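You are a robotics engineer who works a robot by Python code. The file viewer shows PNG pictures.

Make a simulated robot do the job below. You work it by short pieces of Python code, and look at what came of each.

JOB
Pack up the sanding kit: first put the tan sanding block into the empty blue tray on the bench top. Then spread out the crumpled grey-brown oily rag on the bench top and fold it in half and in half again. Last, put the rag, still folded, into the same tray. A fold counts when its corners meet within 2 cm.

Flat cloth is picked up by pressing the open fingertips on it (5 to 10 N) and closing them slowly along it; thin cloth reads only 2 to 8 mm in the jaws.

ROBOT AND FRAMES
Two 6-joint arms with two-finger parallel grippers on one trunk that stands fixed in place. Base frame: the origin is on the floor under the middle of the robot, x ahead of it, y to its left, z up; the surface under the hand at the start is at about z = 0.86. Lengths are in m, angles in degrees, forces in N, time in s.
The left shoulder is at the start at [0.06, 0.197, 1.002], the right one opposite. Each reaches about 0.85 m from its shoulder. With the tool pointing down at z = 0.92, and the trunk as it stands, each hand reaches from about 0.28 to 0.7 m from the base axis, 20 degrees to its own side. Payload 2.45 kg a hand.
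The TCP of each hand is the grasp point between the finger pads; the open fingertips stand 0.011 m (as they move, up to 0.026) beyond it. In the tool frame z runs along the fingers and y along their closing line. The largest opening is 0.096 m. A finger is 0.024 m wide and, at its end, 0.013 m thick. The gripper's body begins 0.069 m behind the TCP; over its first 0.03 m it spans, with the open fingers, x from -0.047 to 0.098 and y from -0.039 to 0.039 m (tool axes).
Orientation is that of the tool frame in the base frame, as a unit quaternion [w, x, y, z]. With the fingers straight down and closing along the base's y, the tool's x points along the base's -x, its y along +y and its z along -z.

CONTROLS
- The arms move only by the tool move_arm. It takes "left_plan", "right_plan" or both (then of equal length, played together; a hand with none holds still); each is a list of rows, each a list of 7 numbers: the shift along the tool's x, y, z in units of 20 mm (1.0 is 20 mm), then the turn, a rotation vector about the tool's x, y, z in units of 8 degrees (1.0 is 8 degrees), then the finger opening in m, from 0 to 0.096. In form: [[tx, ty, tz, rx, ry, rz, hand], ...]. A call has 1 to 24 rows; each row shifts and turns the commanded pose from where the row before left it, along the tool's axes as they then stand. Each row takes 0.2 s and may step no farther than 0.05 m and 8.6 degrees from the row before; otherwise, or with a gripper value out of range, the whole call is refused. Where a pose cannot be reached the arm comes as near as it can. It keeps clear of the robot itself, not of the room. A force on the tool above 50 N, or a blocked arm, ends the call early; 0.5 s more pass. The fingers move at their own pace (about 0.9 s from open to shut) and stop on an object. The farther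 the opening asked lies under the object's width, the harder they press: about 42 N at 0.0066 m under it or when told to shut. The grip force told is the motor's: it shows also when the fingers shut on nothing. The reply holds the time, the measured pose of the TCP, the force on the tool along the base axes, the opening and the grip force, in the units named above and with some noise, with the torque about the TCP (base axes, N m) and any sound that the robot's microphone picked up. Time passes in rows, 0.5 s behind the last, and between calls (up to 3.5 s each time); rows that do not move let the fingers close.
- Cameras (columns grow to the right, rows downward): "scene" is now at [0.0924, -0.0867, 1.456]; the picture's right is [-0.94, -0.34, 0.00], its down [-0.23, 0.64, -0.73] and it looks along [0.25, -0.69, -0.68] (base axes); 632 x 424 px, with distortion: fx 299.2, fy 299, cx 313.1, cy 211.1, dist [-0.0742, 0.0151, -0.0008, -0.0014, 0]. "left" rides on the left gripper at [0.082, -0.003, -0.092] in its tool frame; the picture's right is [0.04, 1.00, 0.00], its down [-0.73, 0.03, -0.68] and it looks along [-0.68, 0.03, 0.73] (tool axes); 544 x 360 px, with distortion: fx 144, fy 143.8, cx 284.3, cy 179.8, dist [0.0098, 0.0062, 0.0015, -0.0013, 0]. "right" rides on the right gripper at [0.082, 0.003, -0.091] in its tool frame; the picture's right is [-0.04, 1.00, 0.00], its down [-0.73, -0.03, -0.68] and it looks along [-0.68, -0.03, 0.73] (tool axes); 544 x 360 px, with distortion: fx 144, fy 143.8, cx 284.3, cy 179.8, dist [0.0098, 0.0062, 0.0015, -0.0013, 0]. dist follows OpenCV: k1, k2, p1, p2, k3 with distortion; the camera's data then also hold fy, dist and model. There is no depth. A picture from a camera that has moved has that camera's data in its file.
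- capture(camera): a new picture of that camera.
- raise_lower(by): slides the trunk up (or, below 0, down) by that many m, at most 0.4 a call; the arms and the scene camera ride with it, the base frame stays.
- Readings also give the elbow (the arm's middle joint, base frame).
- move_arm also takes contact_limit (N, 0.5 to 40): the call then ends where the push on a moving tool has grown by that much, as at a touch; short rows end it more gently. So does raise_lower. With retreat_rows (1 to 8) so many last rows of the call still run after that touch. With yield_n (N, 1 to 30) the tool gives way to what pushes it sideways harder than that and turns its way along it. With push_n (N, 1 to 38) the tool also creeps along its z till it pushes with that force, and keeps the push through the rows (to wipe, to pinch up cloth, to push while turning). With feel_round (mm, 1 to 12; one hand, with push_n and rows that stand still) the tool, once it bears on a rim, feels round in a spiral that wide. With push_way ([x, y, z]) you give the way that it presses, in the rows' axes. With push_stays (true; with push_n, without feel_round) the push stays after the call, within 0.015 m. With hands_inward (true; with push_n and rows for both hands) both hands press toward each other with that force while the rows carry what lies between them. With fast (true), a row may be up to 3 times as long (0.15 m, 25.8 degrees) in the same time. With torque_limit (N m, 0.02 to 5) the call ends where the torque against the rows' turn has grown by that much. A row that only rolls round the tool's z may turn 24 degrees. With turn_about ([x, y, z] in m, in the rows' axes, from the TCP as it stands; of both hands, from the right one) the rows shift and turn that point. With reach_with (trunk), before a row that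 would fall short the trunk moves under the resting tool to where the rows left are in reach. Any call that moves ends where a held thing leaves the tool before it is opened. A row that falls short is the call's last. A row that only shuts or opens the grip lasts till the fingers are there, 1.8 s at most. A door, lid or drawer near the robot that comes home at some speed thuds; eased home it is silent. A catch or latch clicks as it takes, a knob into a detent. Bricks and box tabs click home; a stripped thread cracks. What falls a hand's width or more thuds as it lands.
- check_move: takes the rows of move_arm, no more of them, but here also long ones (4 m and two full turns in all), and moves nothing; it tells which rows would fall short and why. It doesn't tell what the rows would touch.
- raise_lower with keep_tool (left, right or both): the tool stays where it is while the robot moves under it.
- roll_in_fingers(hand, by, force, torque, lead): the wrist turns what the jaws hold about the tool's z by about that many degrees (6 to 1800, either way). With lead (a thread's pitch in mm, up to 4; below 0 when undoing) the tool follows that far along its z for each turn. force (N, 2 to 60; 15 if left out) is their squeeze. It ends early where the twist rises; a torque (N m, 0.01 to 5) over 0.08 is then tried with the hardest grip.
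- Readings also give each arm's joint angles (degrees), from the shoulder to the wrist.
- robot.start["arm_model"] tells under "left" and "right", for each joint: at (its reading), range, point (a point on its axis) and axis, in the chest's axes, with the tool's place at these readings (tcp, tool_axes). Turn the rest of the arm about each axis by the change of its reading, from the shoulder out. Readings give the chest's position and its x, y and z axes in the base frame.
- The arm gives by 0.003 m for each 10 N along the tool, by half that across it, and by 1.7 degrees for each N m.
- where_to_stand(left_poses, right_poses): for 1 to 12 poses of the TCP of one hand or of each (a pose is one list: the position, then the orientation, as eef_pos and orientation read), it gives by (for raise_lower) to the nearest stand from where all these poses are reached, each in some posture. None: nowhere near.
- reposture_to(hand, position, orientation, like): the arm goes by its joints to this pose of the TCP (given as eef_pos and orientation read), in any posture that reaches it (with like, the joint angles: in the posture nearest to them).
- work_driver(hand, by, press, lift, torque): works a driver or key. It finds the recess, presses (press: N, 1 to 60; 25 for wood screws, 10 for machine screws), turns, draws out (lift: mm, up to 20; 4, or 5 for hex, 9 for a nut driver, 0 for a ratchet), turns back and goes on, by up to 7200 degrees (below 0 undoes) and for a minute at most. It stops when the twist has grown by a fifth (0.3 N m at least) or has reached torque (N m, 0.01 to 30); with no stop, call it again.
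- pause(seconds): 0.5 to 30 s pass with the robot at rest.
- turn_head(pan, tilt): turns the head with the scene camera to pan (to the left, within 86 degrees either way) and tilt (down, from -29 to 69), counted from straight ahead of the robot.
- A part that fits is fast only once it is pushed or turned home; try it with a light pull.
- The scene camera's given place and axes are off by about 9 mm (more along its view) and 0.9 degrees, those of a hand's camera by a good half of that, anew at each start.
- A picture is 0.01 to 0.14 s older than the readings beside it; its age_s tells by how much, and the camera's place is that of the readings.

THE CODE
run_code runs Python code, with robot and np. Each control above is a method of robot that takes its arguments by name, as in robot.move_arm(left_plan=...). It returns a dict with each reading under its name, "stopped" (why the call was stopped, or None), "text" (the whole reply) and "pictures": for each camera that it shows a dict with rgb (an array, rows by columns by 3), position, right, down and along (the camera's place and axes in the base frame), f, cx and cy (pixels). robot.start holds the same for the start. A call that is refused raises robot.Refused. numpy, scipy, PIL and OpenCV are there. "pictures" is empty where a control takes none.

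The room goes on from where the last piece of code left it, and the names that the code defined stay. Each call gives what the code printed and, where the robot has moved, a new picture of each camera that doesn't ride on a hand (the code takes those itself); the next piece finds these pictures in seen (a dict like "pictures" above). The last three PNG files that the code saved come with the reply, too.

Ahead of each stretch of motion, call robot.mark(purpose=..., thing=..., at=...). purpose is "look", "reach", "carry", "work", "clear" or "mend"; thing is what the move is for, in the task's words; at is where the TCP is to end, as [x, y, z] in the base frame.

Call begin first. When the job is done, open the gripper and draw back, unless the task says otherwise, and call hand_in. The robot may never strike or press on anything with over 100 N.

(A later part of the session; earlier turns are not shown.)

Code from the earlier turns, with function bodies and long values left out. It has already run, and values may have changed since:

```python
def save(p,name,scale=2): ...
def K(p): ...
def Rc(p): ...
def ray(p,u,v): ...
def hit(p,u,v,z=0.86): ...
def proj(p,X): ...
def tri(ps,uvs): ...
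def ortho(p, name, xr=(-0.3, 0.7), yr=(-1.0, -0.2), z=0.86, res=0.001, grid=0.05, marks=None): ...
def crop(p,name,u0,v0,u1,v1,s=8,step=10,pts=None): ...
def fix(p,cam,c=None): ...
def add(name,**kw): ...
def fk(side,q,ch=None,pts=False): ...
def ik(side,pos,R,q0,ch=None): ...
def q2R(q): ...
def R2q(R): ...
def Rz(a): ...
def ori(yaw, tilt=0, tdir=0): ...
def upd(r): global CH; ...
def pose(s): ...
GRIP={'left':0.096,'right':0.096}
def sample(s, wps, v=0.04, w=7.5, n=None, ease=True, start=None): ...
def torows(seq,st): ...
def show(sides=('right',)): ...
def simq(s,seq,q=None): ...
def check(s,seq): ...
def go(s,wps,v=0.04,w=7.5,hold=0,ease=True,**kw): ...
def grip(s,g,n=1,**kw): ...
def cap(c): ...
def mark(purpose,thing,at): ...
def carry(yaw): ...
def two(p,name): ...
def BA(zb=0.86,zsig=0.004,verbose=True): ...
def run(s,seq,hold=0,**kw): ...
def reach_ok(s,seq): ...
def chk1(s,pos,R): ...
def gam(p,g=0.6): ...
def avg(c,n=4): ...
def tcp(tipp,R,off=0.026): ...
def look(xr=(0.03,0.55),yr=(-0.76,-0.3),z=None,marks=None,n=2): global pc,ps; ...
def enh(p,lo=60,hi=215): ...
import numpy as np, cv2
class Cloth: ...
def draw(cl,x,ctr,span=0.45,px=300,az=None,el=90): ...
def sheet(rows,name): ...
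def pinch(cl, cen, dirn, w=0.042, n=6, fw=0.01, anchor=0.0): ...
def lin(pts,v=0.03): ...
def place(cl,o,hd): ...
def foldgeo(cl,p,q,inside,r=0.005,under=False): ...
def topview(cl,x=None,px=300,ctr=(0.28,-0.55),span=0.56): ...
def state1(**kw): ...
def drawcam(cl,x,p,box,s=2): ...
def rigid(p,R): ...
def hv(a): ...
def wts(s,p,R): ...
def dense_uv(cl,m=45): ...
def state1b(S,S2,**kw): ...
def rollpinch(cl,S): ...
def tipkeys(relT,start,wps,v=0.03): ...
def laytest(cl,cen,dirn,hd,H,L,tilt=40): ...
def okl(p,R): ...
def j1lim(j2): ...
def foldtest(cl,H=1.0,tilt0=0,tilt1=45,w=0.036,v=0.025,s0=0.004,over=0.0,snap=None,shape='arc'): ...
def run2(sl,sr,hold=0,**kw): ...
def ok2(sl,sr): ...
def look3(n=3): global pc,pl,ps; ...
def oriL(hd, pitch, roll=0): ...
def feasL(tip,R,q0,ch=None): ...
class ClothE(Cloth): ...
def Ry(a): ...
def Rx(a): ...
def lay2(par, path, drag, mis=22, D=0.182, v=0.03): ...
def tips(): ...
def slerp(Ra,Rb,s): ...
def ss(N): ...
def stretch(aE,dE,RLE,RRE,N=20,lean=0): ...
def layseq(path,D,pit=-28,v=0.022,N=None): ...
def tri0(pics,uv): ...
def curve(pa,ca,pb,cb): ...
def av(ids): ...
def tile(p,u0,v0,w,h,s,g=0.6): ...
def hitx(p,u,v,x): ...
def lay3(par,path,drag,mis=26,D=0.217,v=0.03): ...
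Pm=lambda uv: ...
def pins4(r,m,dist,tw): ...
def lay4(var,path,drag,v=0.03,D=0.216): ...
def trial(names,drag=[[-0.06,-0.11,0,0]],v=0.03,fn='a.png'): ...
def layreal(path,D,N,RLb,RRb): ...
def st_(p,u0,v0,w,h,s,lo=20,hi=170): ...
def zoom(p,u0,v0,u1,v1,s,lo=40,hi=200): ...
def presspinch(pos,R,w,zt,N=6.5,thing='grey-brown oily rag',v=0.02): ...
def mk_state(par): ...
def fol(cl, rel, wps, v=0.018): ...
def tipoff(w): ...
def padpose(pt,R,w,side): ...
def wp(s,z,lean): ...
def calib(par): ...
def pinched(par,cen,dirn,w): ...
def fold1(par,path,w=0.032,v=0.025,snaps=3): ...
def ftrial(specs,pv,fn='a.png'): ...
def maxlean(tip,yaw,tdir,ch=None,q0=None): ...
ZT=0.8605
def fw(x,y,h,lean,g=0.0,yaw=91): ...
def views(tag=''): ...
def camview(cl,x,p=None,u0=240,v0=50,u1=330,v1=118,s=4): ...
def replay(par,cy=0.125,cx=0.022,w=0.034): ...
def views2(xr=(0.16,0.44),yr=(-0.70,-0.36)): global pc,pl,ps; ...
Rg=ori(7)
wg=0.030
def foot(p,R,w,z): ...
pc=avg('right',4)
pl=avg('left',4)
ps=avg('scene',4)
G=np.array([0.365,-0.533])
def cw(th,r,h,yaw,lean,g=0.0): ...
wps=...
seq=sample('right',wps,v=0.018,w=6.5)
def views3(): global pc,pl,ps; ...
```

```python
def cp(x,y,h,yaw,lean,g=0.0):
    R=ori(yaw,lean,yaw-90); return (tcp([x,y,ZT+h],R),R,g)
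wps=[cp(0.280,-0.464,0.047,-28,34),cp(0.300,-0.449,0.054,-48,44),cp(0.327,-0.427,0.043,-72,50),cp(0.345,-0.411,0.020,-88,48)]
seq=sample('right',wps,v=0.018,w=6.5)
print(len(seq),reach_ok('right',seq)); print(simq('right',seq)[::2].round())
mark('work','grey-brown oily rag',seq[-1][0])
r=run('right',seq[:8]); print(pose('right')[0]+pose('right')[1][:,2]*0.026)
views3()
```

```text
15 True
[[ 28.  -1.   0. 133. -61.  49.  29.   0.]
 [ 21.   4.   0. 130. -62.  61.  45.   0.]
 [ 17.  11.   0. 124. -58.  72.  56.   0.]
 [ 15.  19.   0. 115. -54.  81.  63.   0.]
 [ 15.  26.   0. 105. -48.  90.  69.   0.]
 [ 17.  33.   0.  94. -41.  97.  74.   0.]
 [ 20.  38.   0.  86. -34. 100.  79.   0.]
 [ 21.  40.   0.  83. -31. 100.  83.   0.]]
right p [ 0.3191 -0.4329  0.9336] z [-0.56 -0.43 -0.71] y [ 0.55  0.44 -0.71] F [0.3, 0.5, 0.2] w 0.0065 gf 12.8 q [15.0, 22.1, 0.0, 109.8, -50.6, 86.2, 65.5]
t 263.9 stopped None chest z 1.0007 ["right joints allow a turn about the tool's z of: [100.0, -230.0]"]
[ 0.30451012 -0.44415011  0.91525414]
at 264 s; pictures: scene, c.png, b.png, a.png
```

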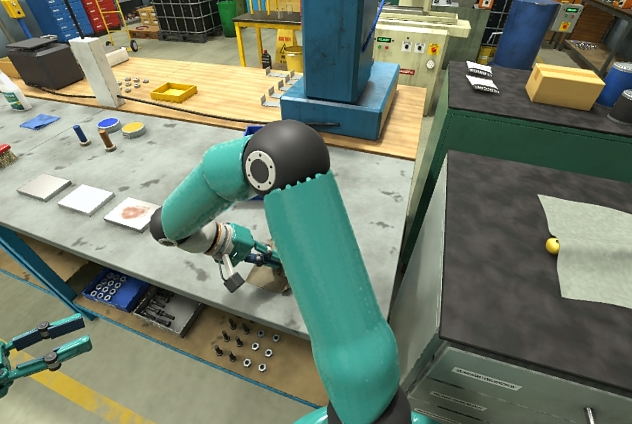

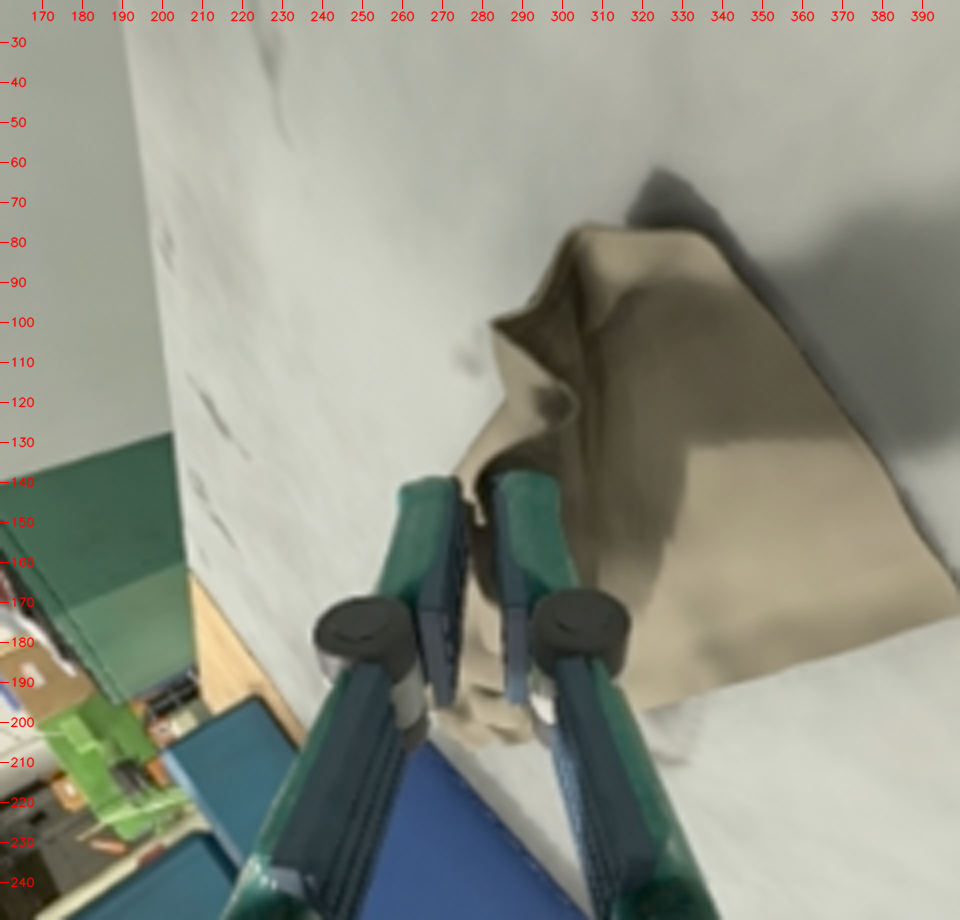

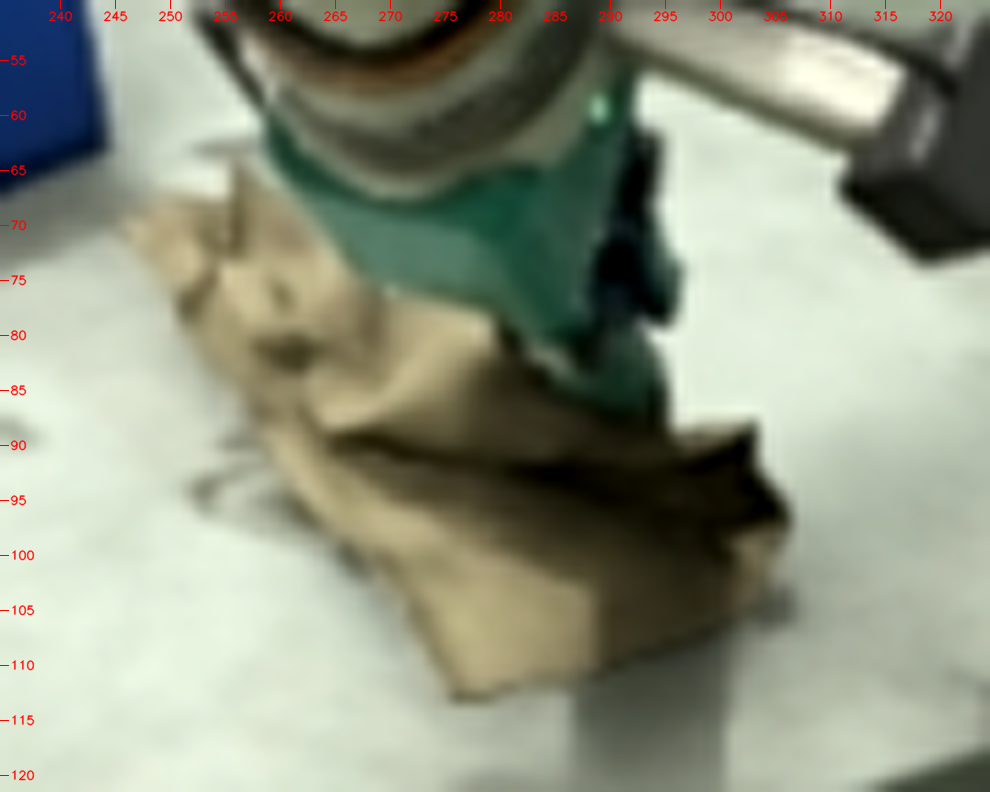

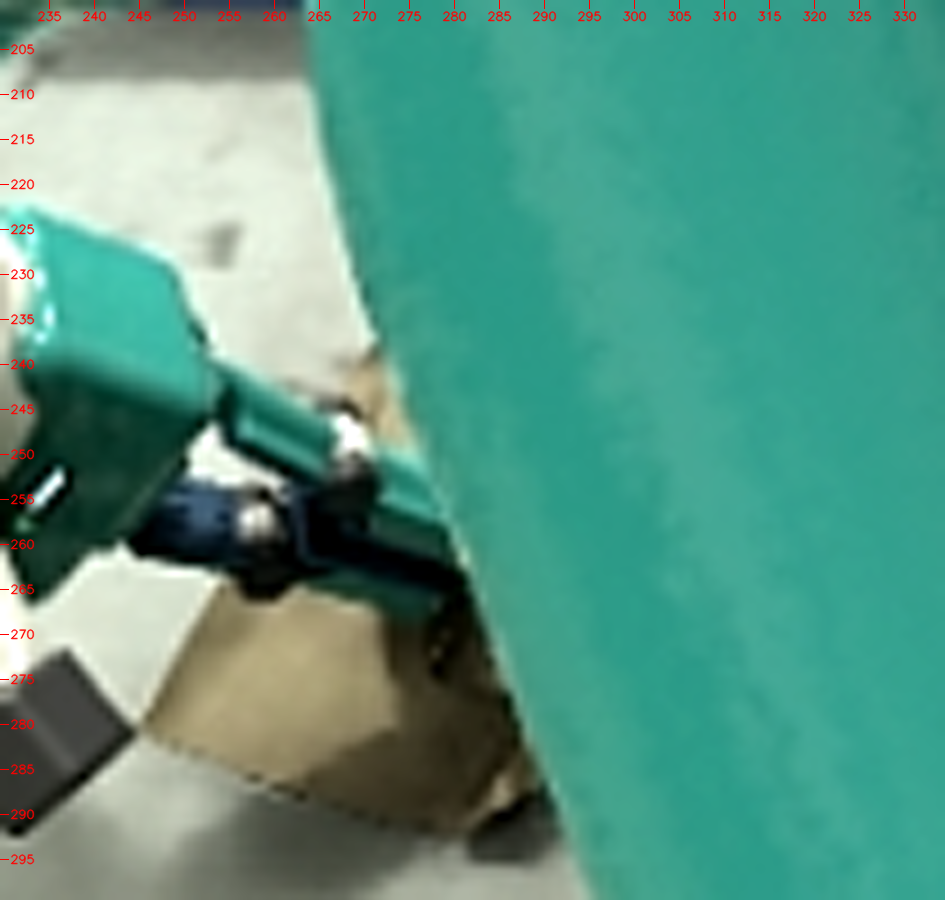

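```python
r=run('right',seq[8:]); print(pose('right')[0]+pose('right')[1][:,2]*0.026)
views3(); crop(gam(pc,0.7),'c.png',180,0,400,230,s=5,step=10)
```

```text
right p [ 0.3631 -0.4129  0.8986] z [-0.74 -0.03 -0.68] y [ 0.68  0.03 -0.74] F [-0.1, 0.3, 0.4] w 0.0065 gf 12.2 q [21.3, 39.0, 0.0, 83.1, -30.8, 99.9, 82.2]
t 266.1 stopped None chest z 1.0007 ["right joints allow a turn about the tool's z of: [90.0, -250.0]"]
[ 0.34395121 -0.41355823  0.88102472]
at 266 s; pictures: scene, b.png, a.png, c.png
```

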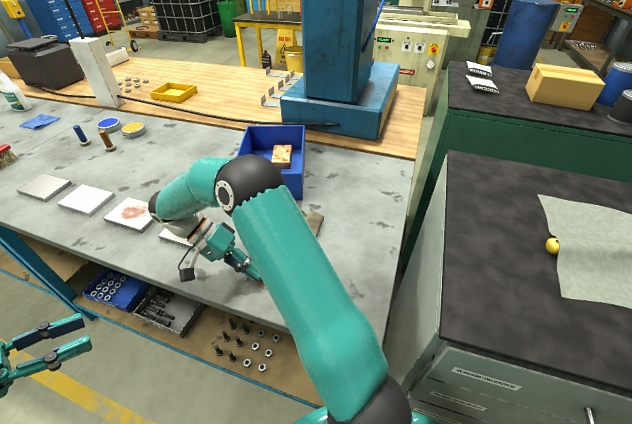

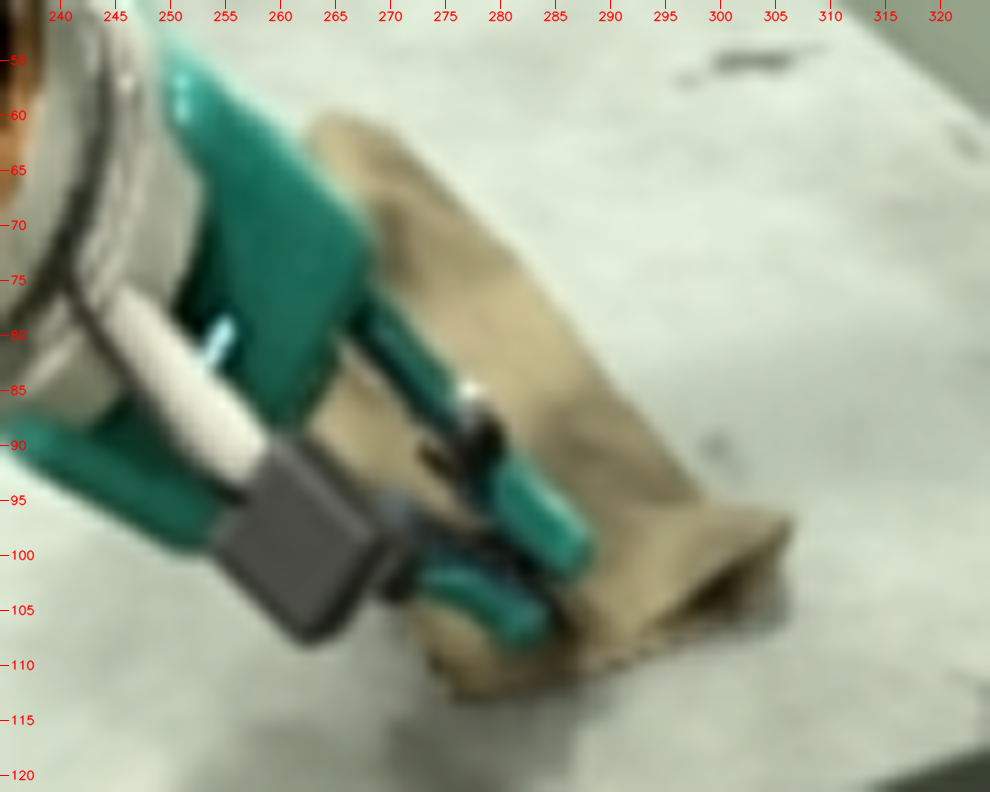

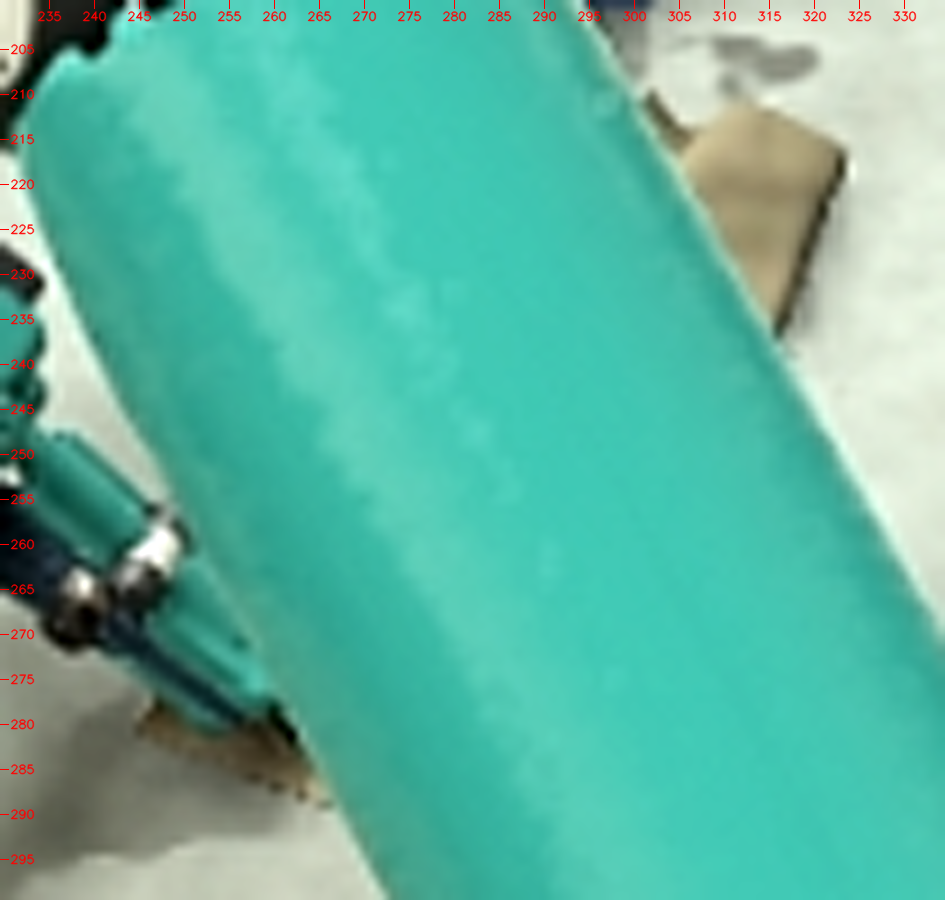

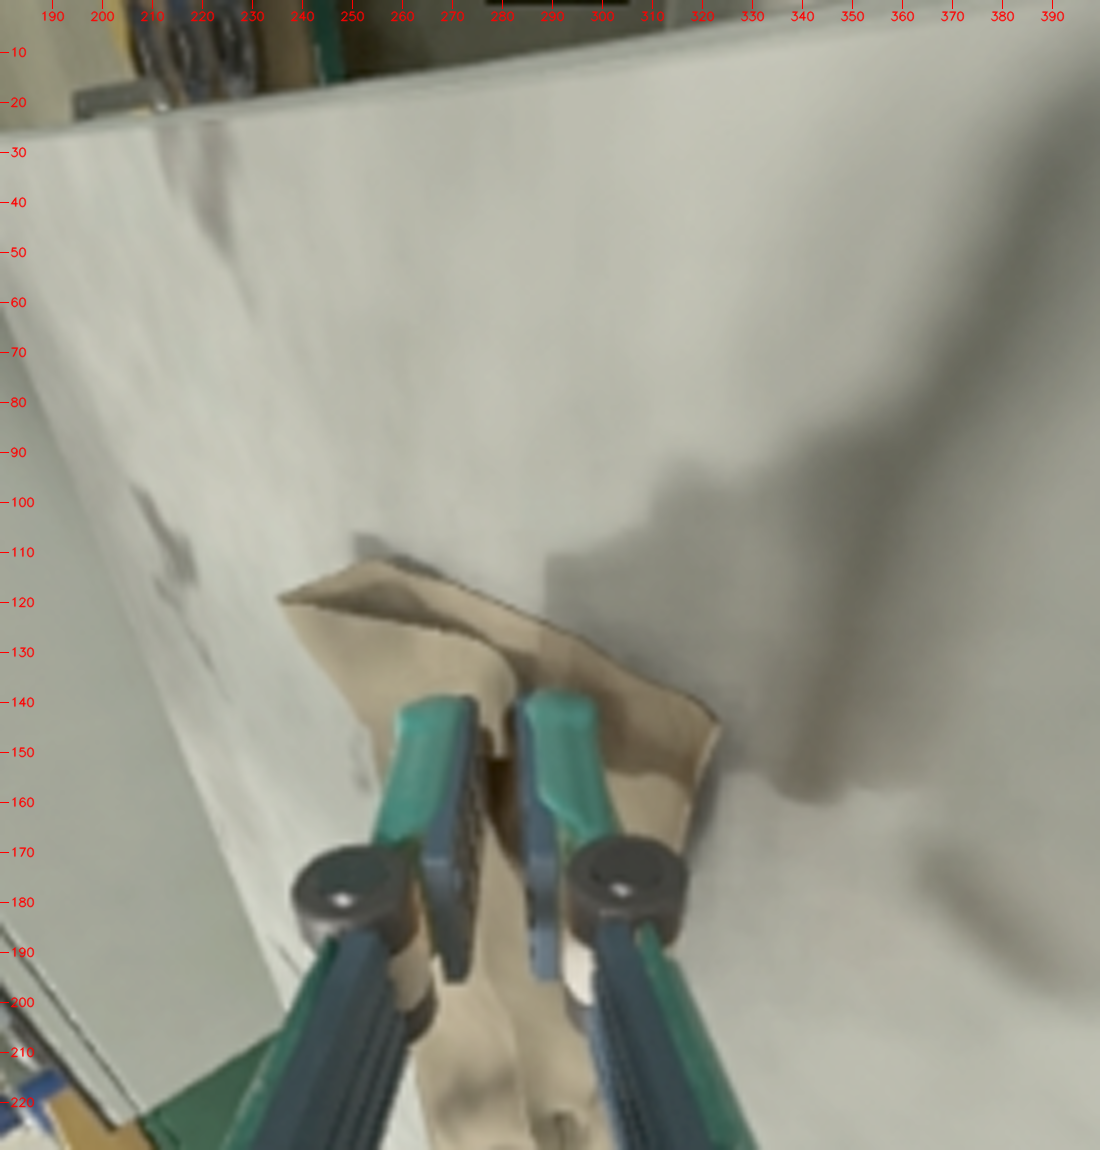

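```python
print('tip',tri0([pc,pl],[(235.3,119.3),(306.3,97)]))
print('C',hit(pc,323.5,144,0.862), 'F',hit(pc,253,111.5,0.865))
for uv in [(250,122.5),(265,125),(276,127.5),(281,132),(283,138)]: print(uv,[hit(pc,*uv,z).round(3).tolist() for z in (0.866,0.872,0.88)])
crop(gam(pc,0.6),'c.png',225,100,335,190,s=10,step=5)
```

```text
tip (array([ 0.27495406, -0.40412552,  0.88461313]), np.float64(0.0005364304370597286))
C [ 0.37260232 -0.40207712  0.862     ] F [ 0.2815542  -0.39890635  0.865     ]
(250, 122.5) [[0.273, -0.413, 0.866], [0.283, -0.408, 0.872], [0.297, -0.402, 0.88]]
(265, 125) [[0.303, -0.407, 0.866], [0.311, -0.403, 0.872], [0.323, -0.397, 0.88]]
(276, 127.5) [[0.321, -0.404, 0.866], [0.328, -0.4, 0.872], [0.338, -0.394, 0.88]]
(281, 132) [[0.328, -0.406, 0.866], [0.334, -0.402, 0.872], [0.344, -0.396, 0.88]]
(283, 138) [[0.33, -0.411, 0.866], [0.337, -0.407, 0.872], [0.346, -0.4, 0.88]]
at 266 s; pictures: c.png
```

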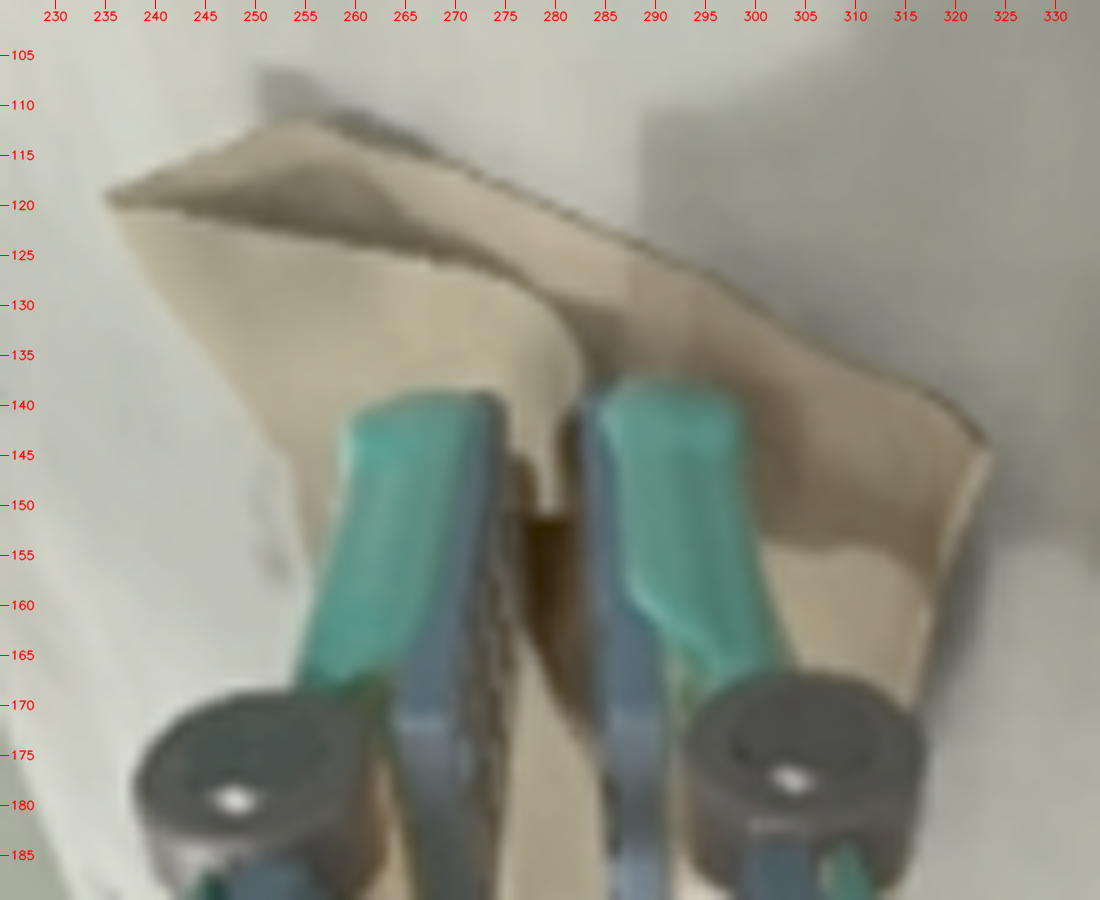

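```python
rel1=[cp(0.344,-0.4115,0.0225,-88,47,g=0.017)]*3
p0=(rel1[-1][0],rel1[-1][1]); GRIP['right']=0.017
s3=sample('right',[cp(0.362,-0.411,0.023,-88,42,g=0.017),cp(0.380,-0.411,0.034,-88,35,g=0.017),cp(0.365,-0.415,0.085,-89,15,g=0.017),((0.315,-0.43,0.995),ori(-89),0.017)],v=0.035,w=7.5,start=p0)
seq=rel1+s3
print(len(seq),reach_ok('right',seq))
mark('clear','grey-brown oily rag',seq[-1][0])
r=run('right',seq)
views3(); crop(gam(pc,0.7),'c.png',180,0,400,230,s=5,step=10)
```

```text
11 True
right p [ 0.3164 -0.4286  0.9956] z [-0. -0. -1.] y [ 1.    0.02 -0.  ] F [0.3, 0.0, 0.4] w 0.0173 gf 0.0 q [29.2, -4.4, 0.0, 112.3, -19.9, 63.4, 67.4]
t 268.7 stopped None chest z 1.0007 ["right joints allow a turn about the tool's z of: [100.0, -240.0]"]
at 269 s; pictures: scene, b.png, a.png, c.png
```

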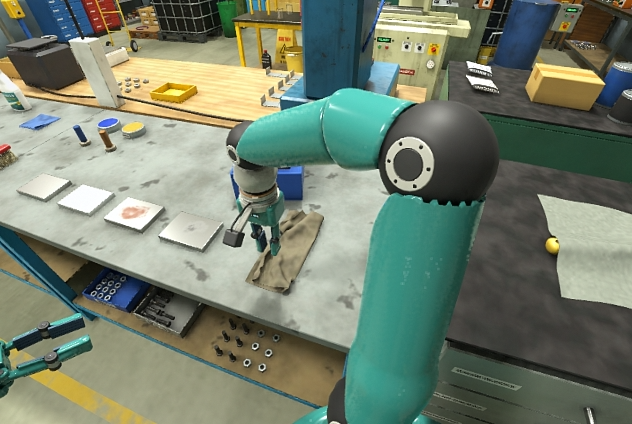

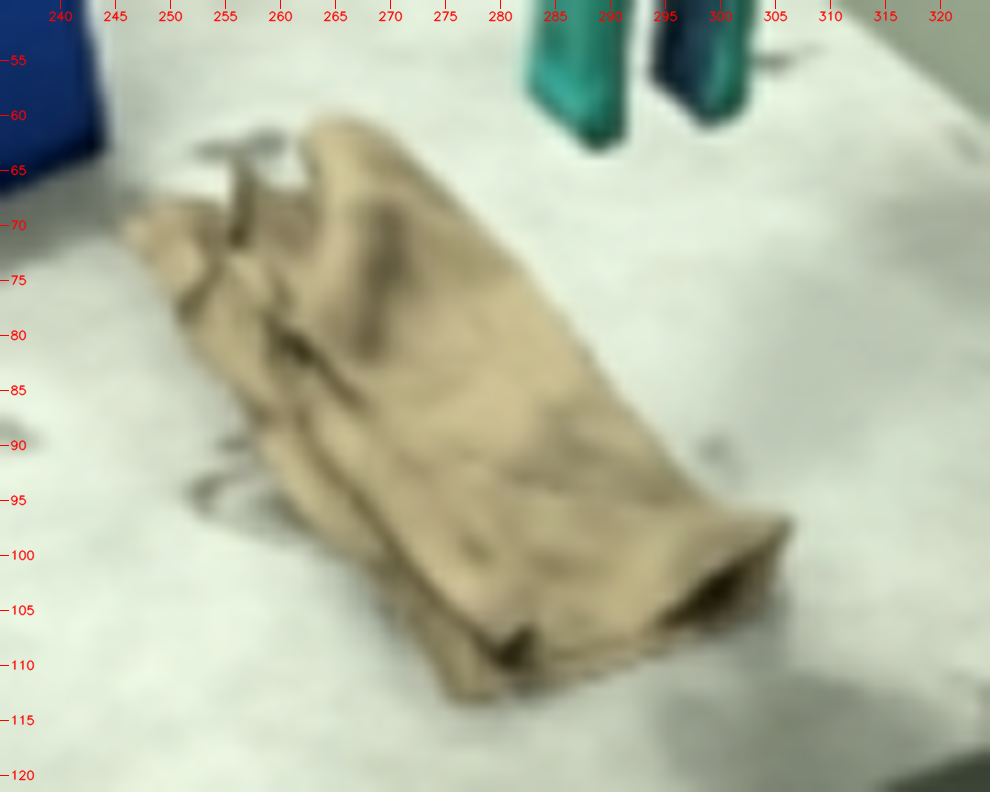

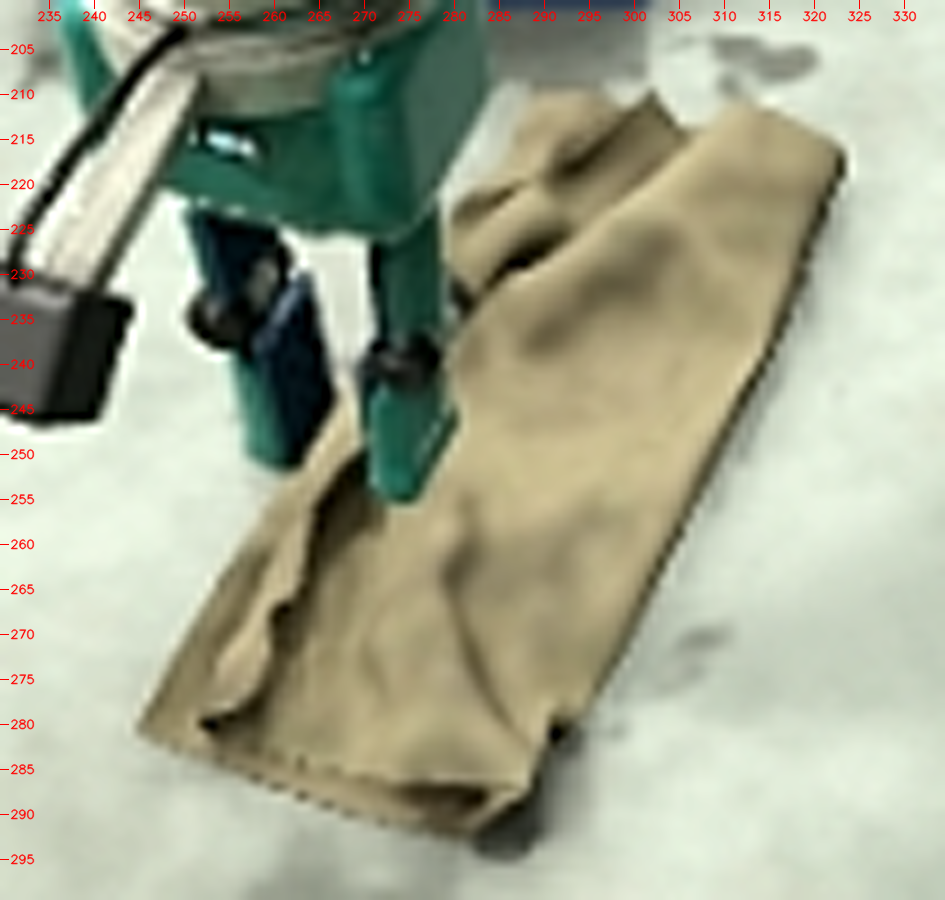

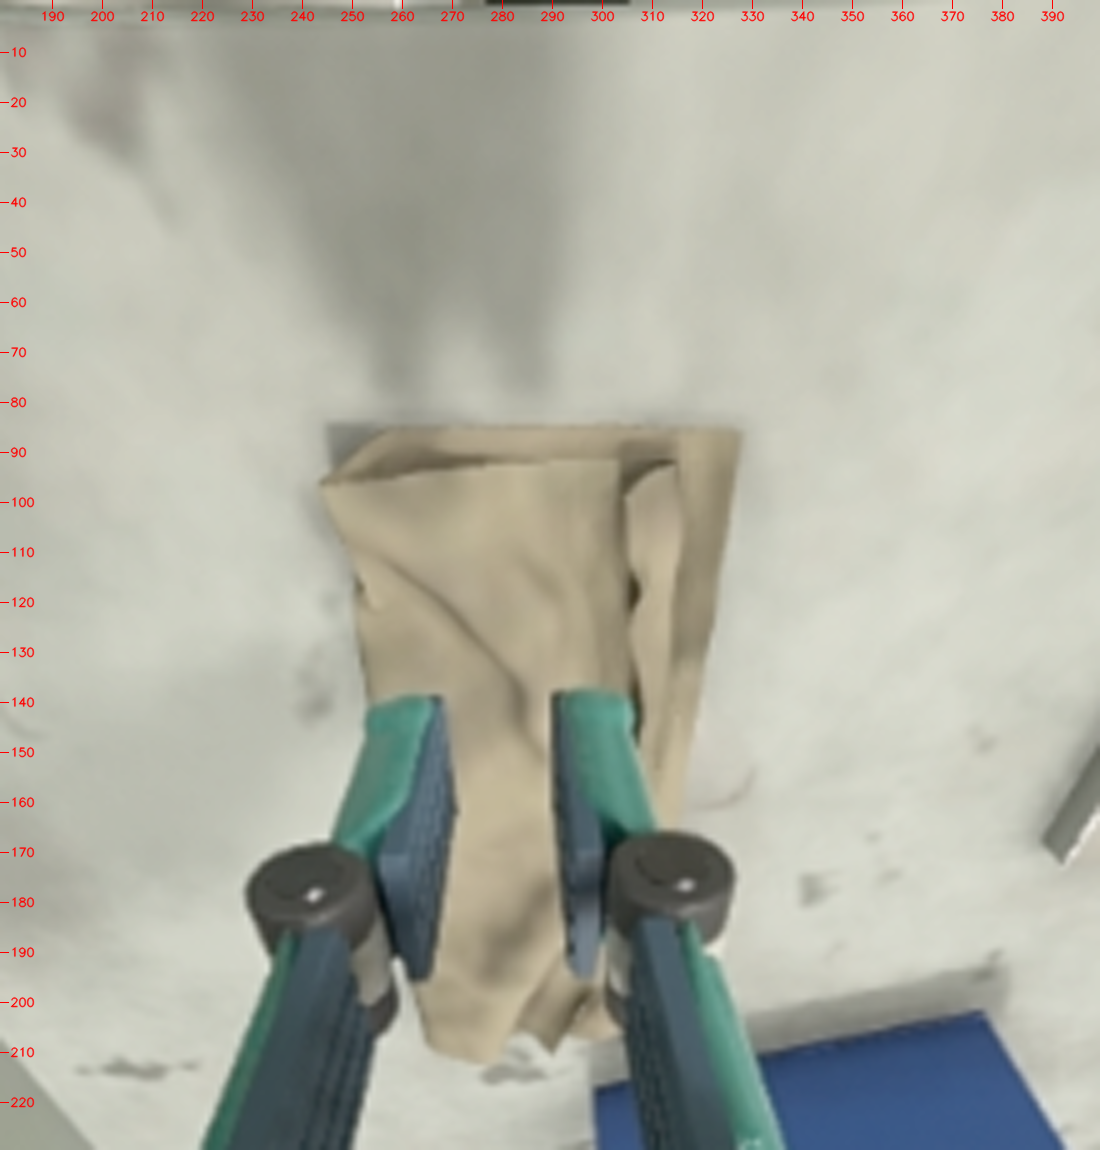

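```python
pc=avg('right',10); ps=avg('scene',10)
crop(enh(pc,30,200),'c.png',280,78,335,150,s=14,step=5)
crop(enh(ps,30,200),'a.png',240,245,285,295,s=18,step=5)
crop(enh(pc,30,200),'b.png',258,170,312,220,s=18,step=5)
print(tri0([pc,ps],[(315,92),(251.8,280)]), tri0([pc,ps],[(304.7,99),(258.5,276.5)]),tri0([pc,ps],[(328,86),(245,280.7)]))
print(tri0([pc,ps,pl],[(290.5,210.5),(302,209.5),(256,64)]))
```

```text
(array([ 0.36253809, -0.40811964,  0.85759937]), np.float64(0.0005754660554131531)) (array([ 0.34672746, -0.41339657,  0.87189913]), np.float64(0.000361936515562522)) (array([ 0.37917263, -0.4028284 ,  0.85348199]), np.float64(0.00022190002456107694))
(array([ 0.3299868 , -0.64716911,  0.88010573]), np.float64(0.0017081231330530343))
at 269 s; pictures: c.png, a.png, b.png
```

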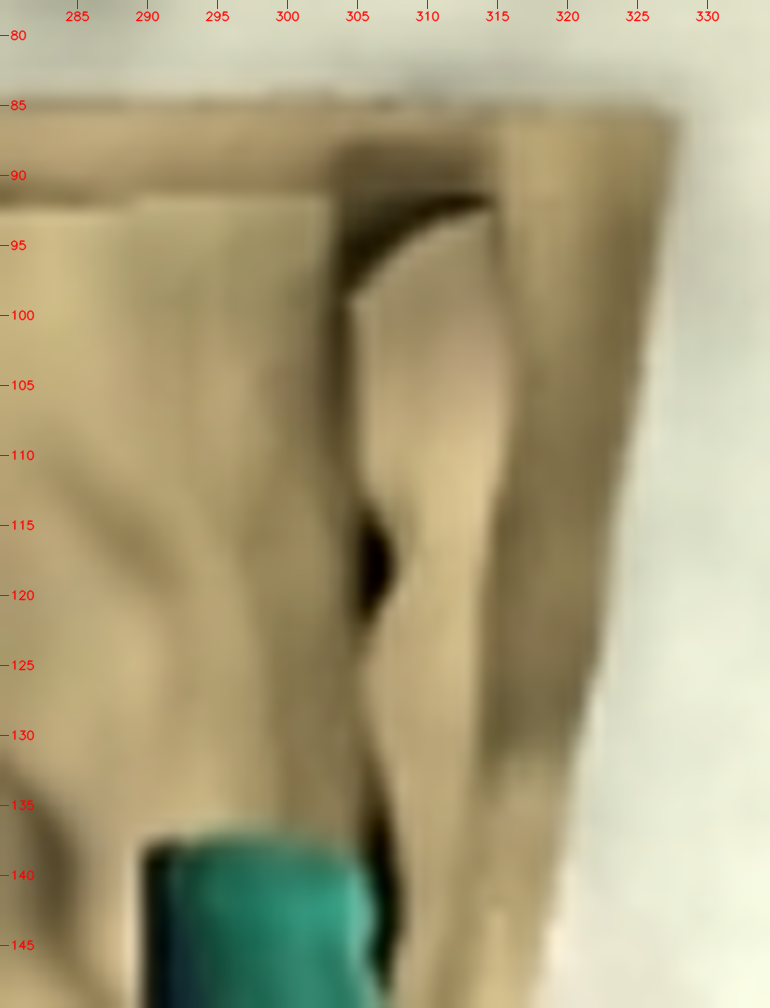

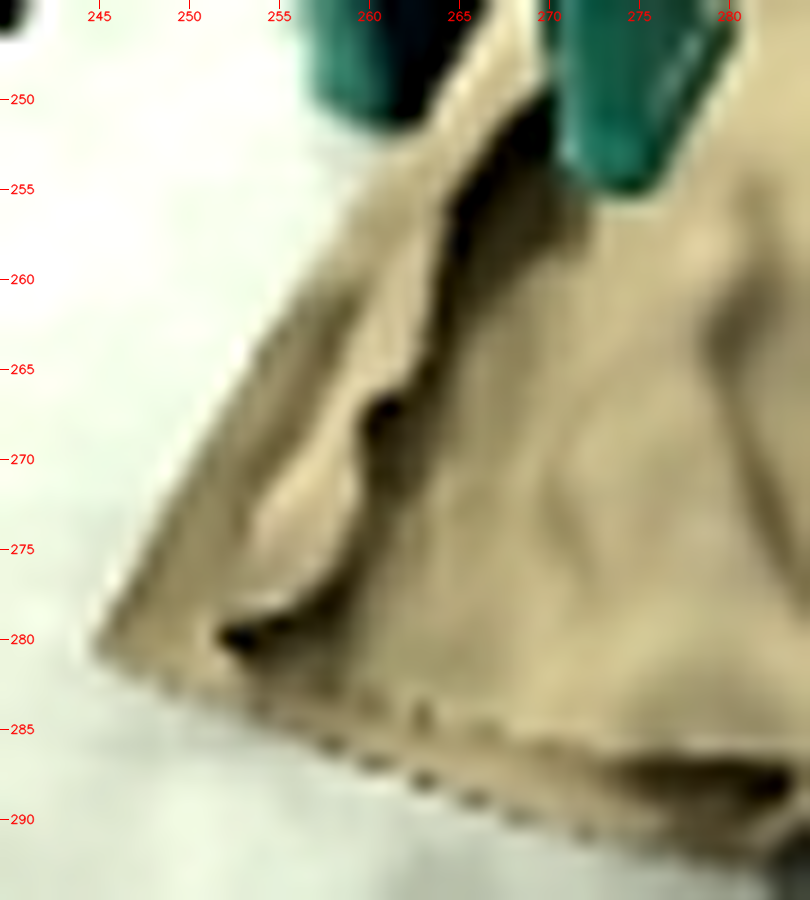

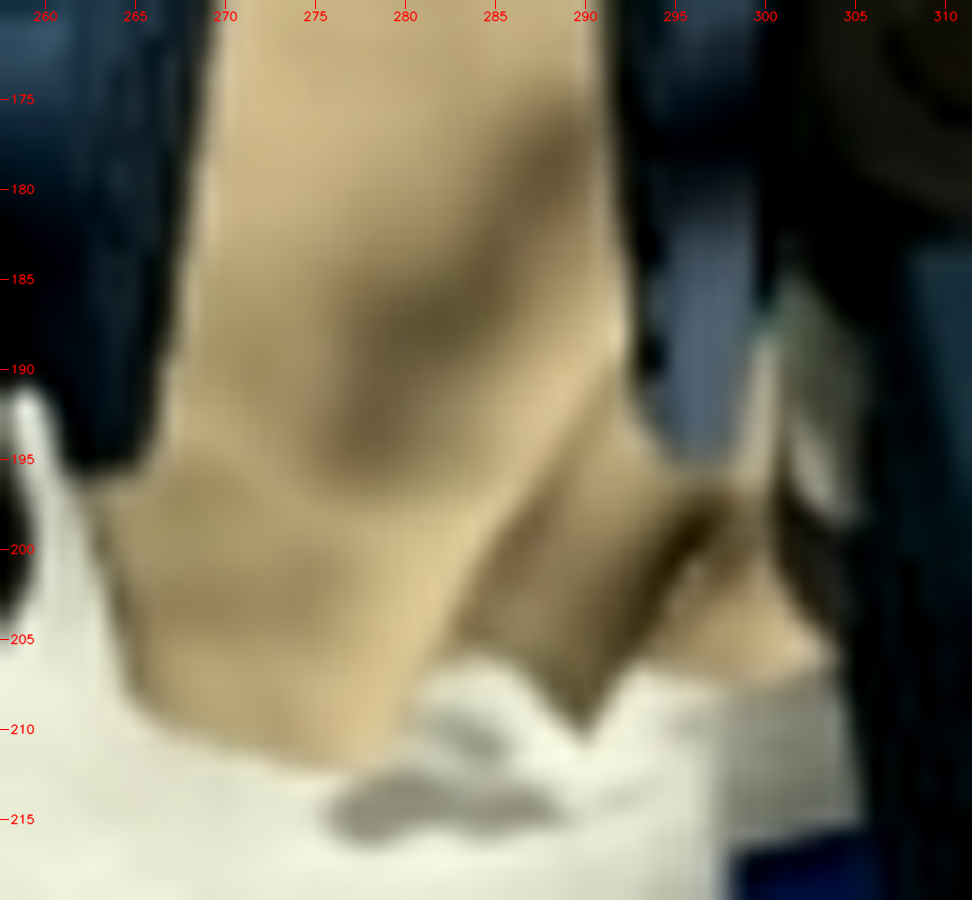

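```python
ws=0.04
def sw(x,y,z,lean=10,yaw=-89,w_=None):
    w_=w_ or ws; R=ori(yaw,lean,yaw+90); return (padpose([x,y,z],R,w_,-1),R,w_)
mark('work','grey-brown oily rag',sw(0.39,-0.421,0.872)[0])
s1=sample('right',[sw(0.316,-0.423,0.90),sw(0.326,-0.421,0.872)],v=0.035)
s2=sample('right',[sw(0.336,-0.421,0.8698),sw(0.366,-0.421,0.8695),sw(0.388,-0.421,0.871)],v=0.009,ease=False,start=s1[-1][:2])
s2=[(a,b,ws) for a,b,c in s2]
s3=sample('right',[sw(0.392,-0.43,0.895),sw(0.36,-0.49,0.945,lean=8)],v=0.035,start=s2[-1][:2]); s3=[(a,b,ws) for a,b,c in s3]
seq=s1+s2+s3; print(len(s1),len(s2),len(s3),reach_ok('right',seq))
r=run('right',seq)
views3(); crop(gam(pc,0.7),'c.png',140,0,360,230,s=5,step=10)
```

```text
5 7 5 True
right p [ 0.3759 -0.4891  0.9723] z [ 0.14  0.   -0.99] y [0.99 0.01 0.14] F [-0.3, -0.7, 0.9] w 0.0393 gf 0.1 q [36.6, 5.9, 0.0, 101.2, -13.0, 54.9, 57.1]
t 272.4 stopped None chest z 1.0007 ["right joints allow a turn about the tool's z of: [110.0, -230.0]"]
at 272 s; pictures: scene, b.png, a.png, c.png
```

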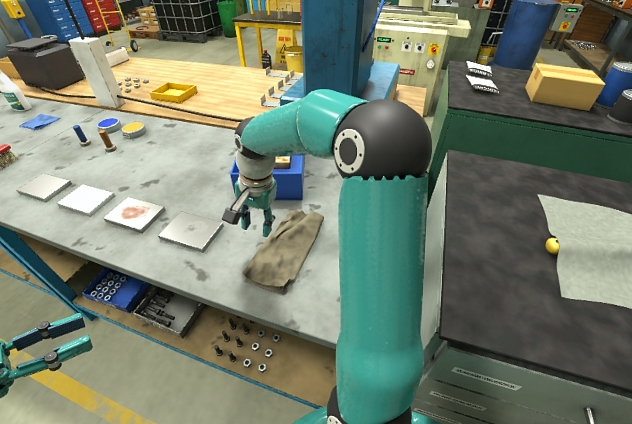

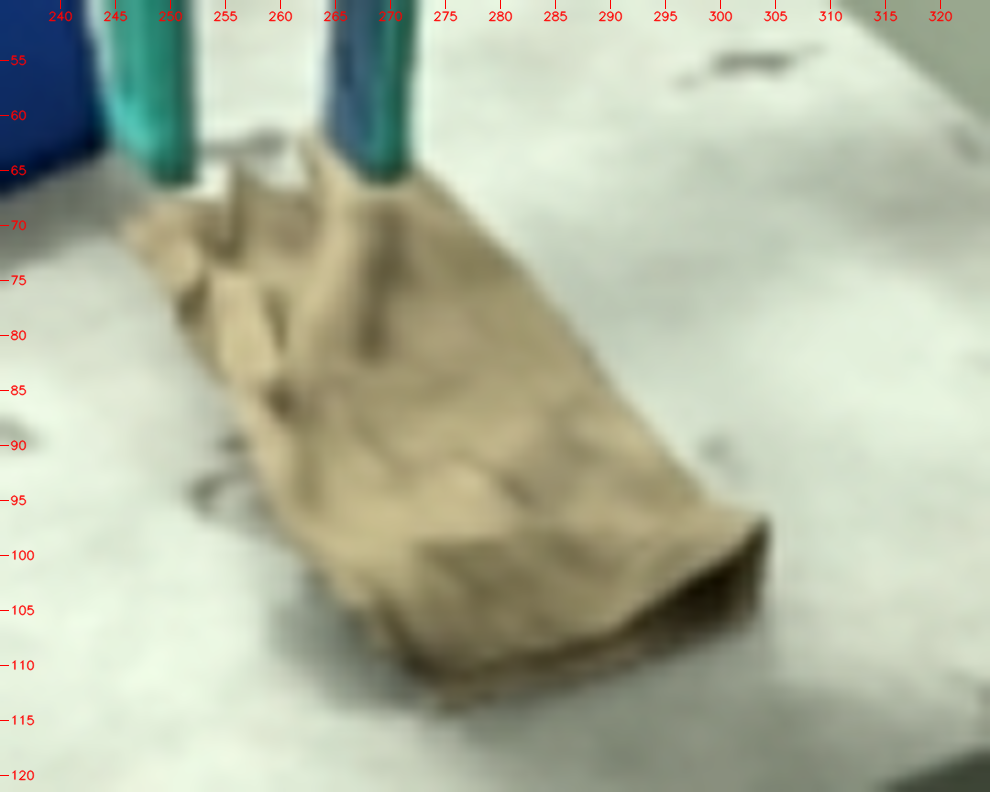

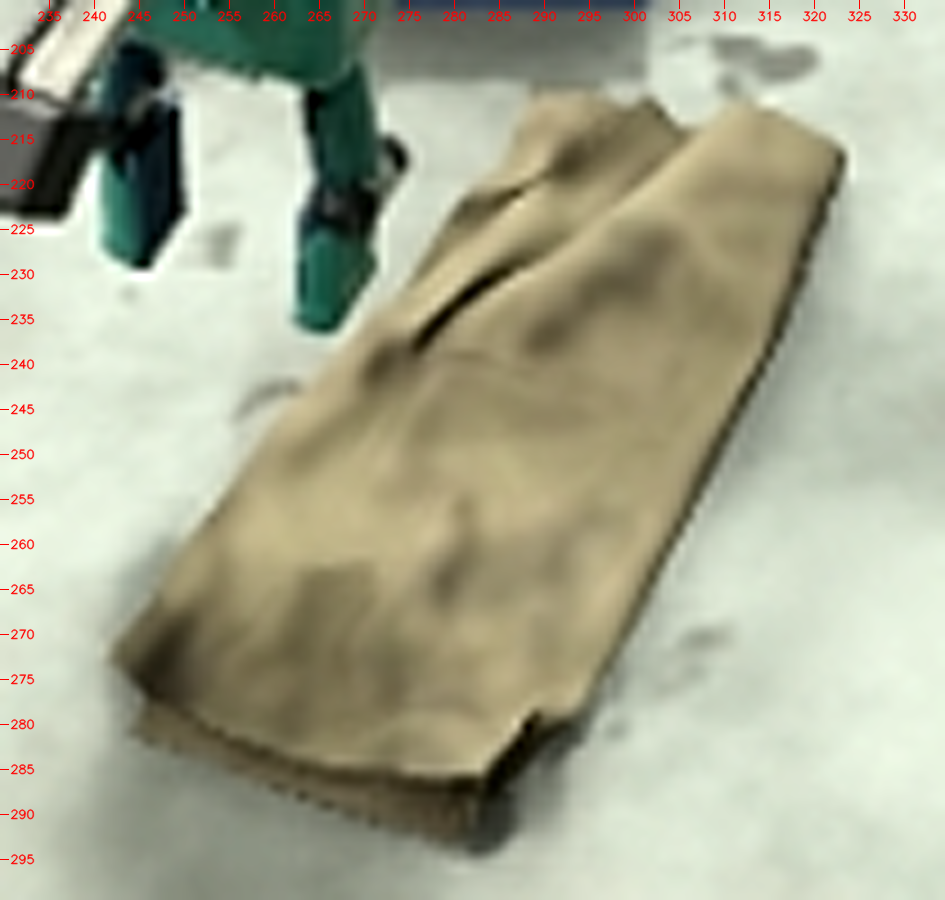

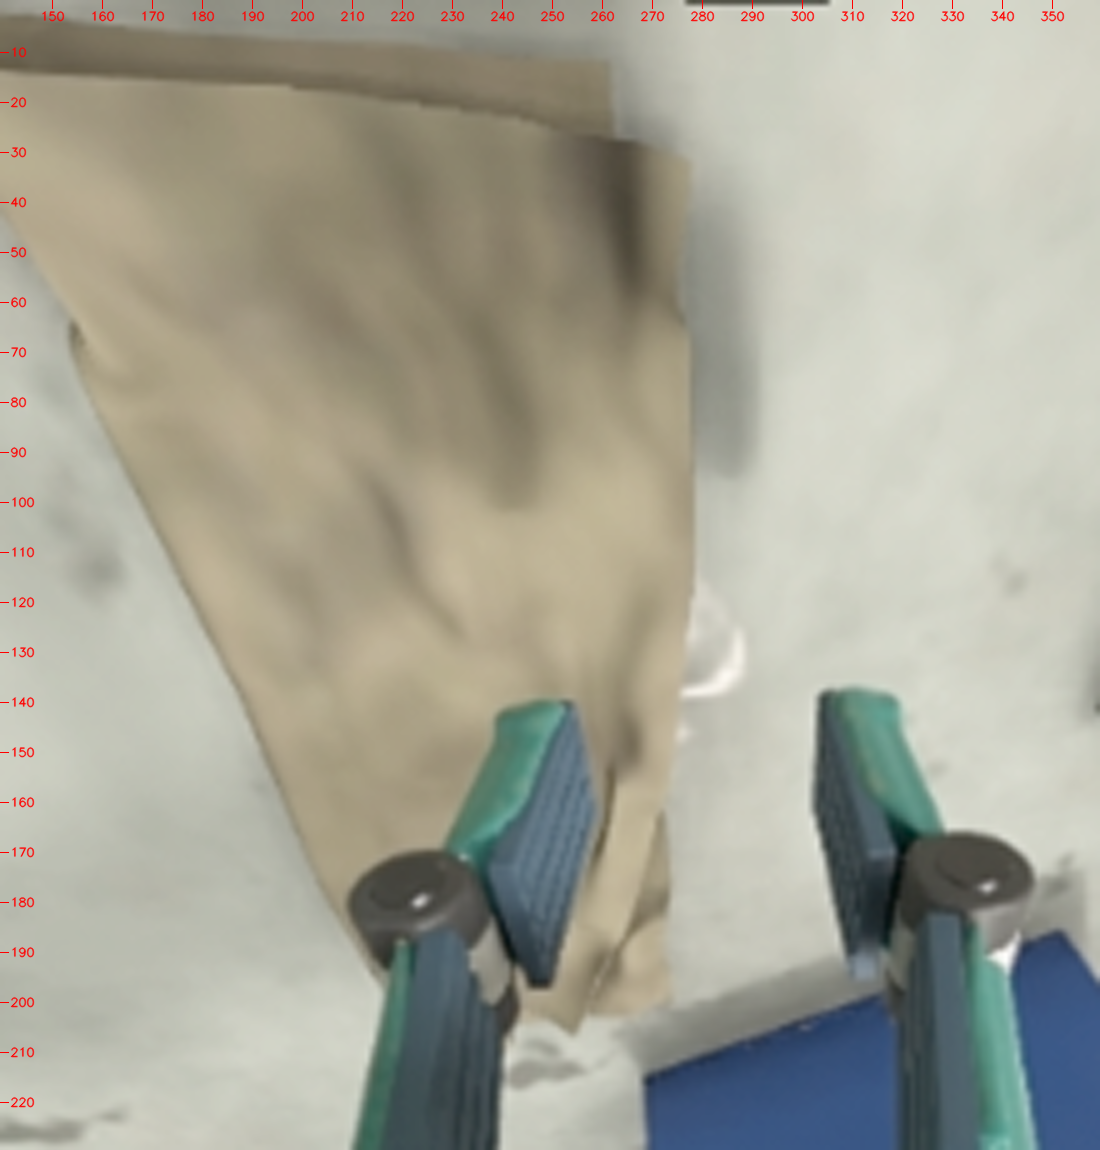

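```python
print('D',tri0([pc,ps],[(278,31.3),(241.7,272.6)]),'C',tri0([pc,ps],[(261.8,12),(244.2,281)]), hit(pc,261.8,12,0.862),hit(pc,278,31.3,0.872))
print('A',tri0([pc,ps,pl],[(255,206.3),(301.5,210.3),(256,64.5)]),'B',tri0([pc,ps],[(274,200),(288,209.6)]))
ortho(pc,'c.png',xr=(0.22,0.44),yr=(-0.70,-0.37),z=0.866,res=0.0004,grid=0.02)
ortho(ps,'a.png',xr=(0.22,0.44),yr=(-0.70,-0.37),z=0.866,res=0.0004,grid=0.02);
```

```text
D (array([ 0.39116121, -0.41311092,  0.86630864]), np.float64(0.0004827755767938265)) C (array([ 0.37903869, -0.40041916,  0.85573346]), np.float64(9.609399019601839e-05)) [ 0.37860278 -0.40120691  0.862     ] [ 0.39085687 -0.41318835  0.872     ]
A (array([ 0.33107704, -0.64574914,  0.87855124]), np.float64(0.0022182974451934075)) B (array([ 0.37014115, -0.64410704,  0.86944144]), np.float64(0.0008896393358505958))
at 272 s; pictures: c.png, a.png
```

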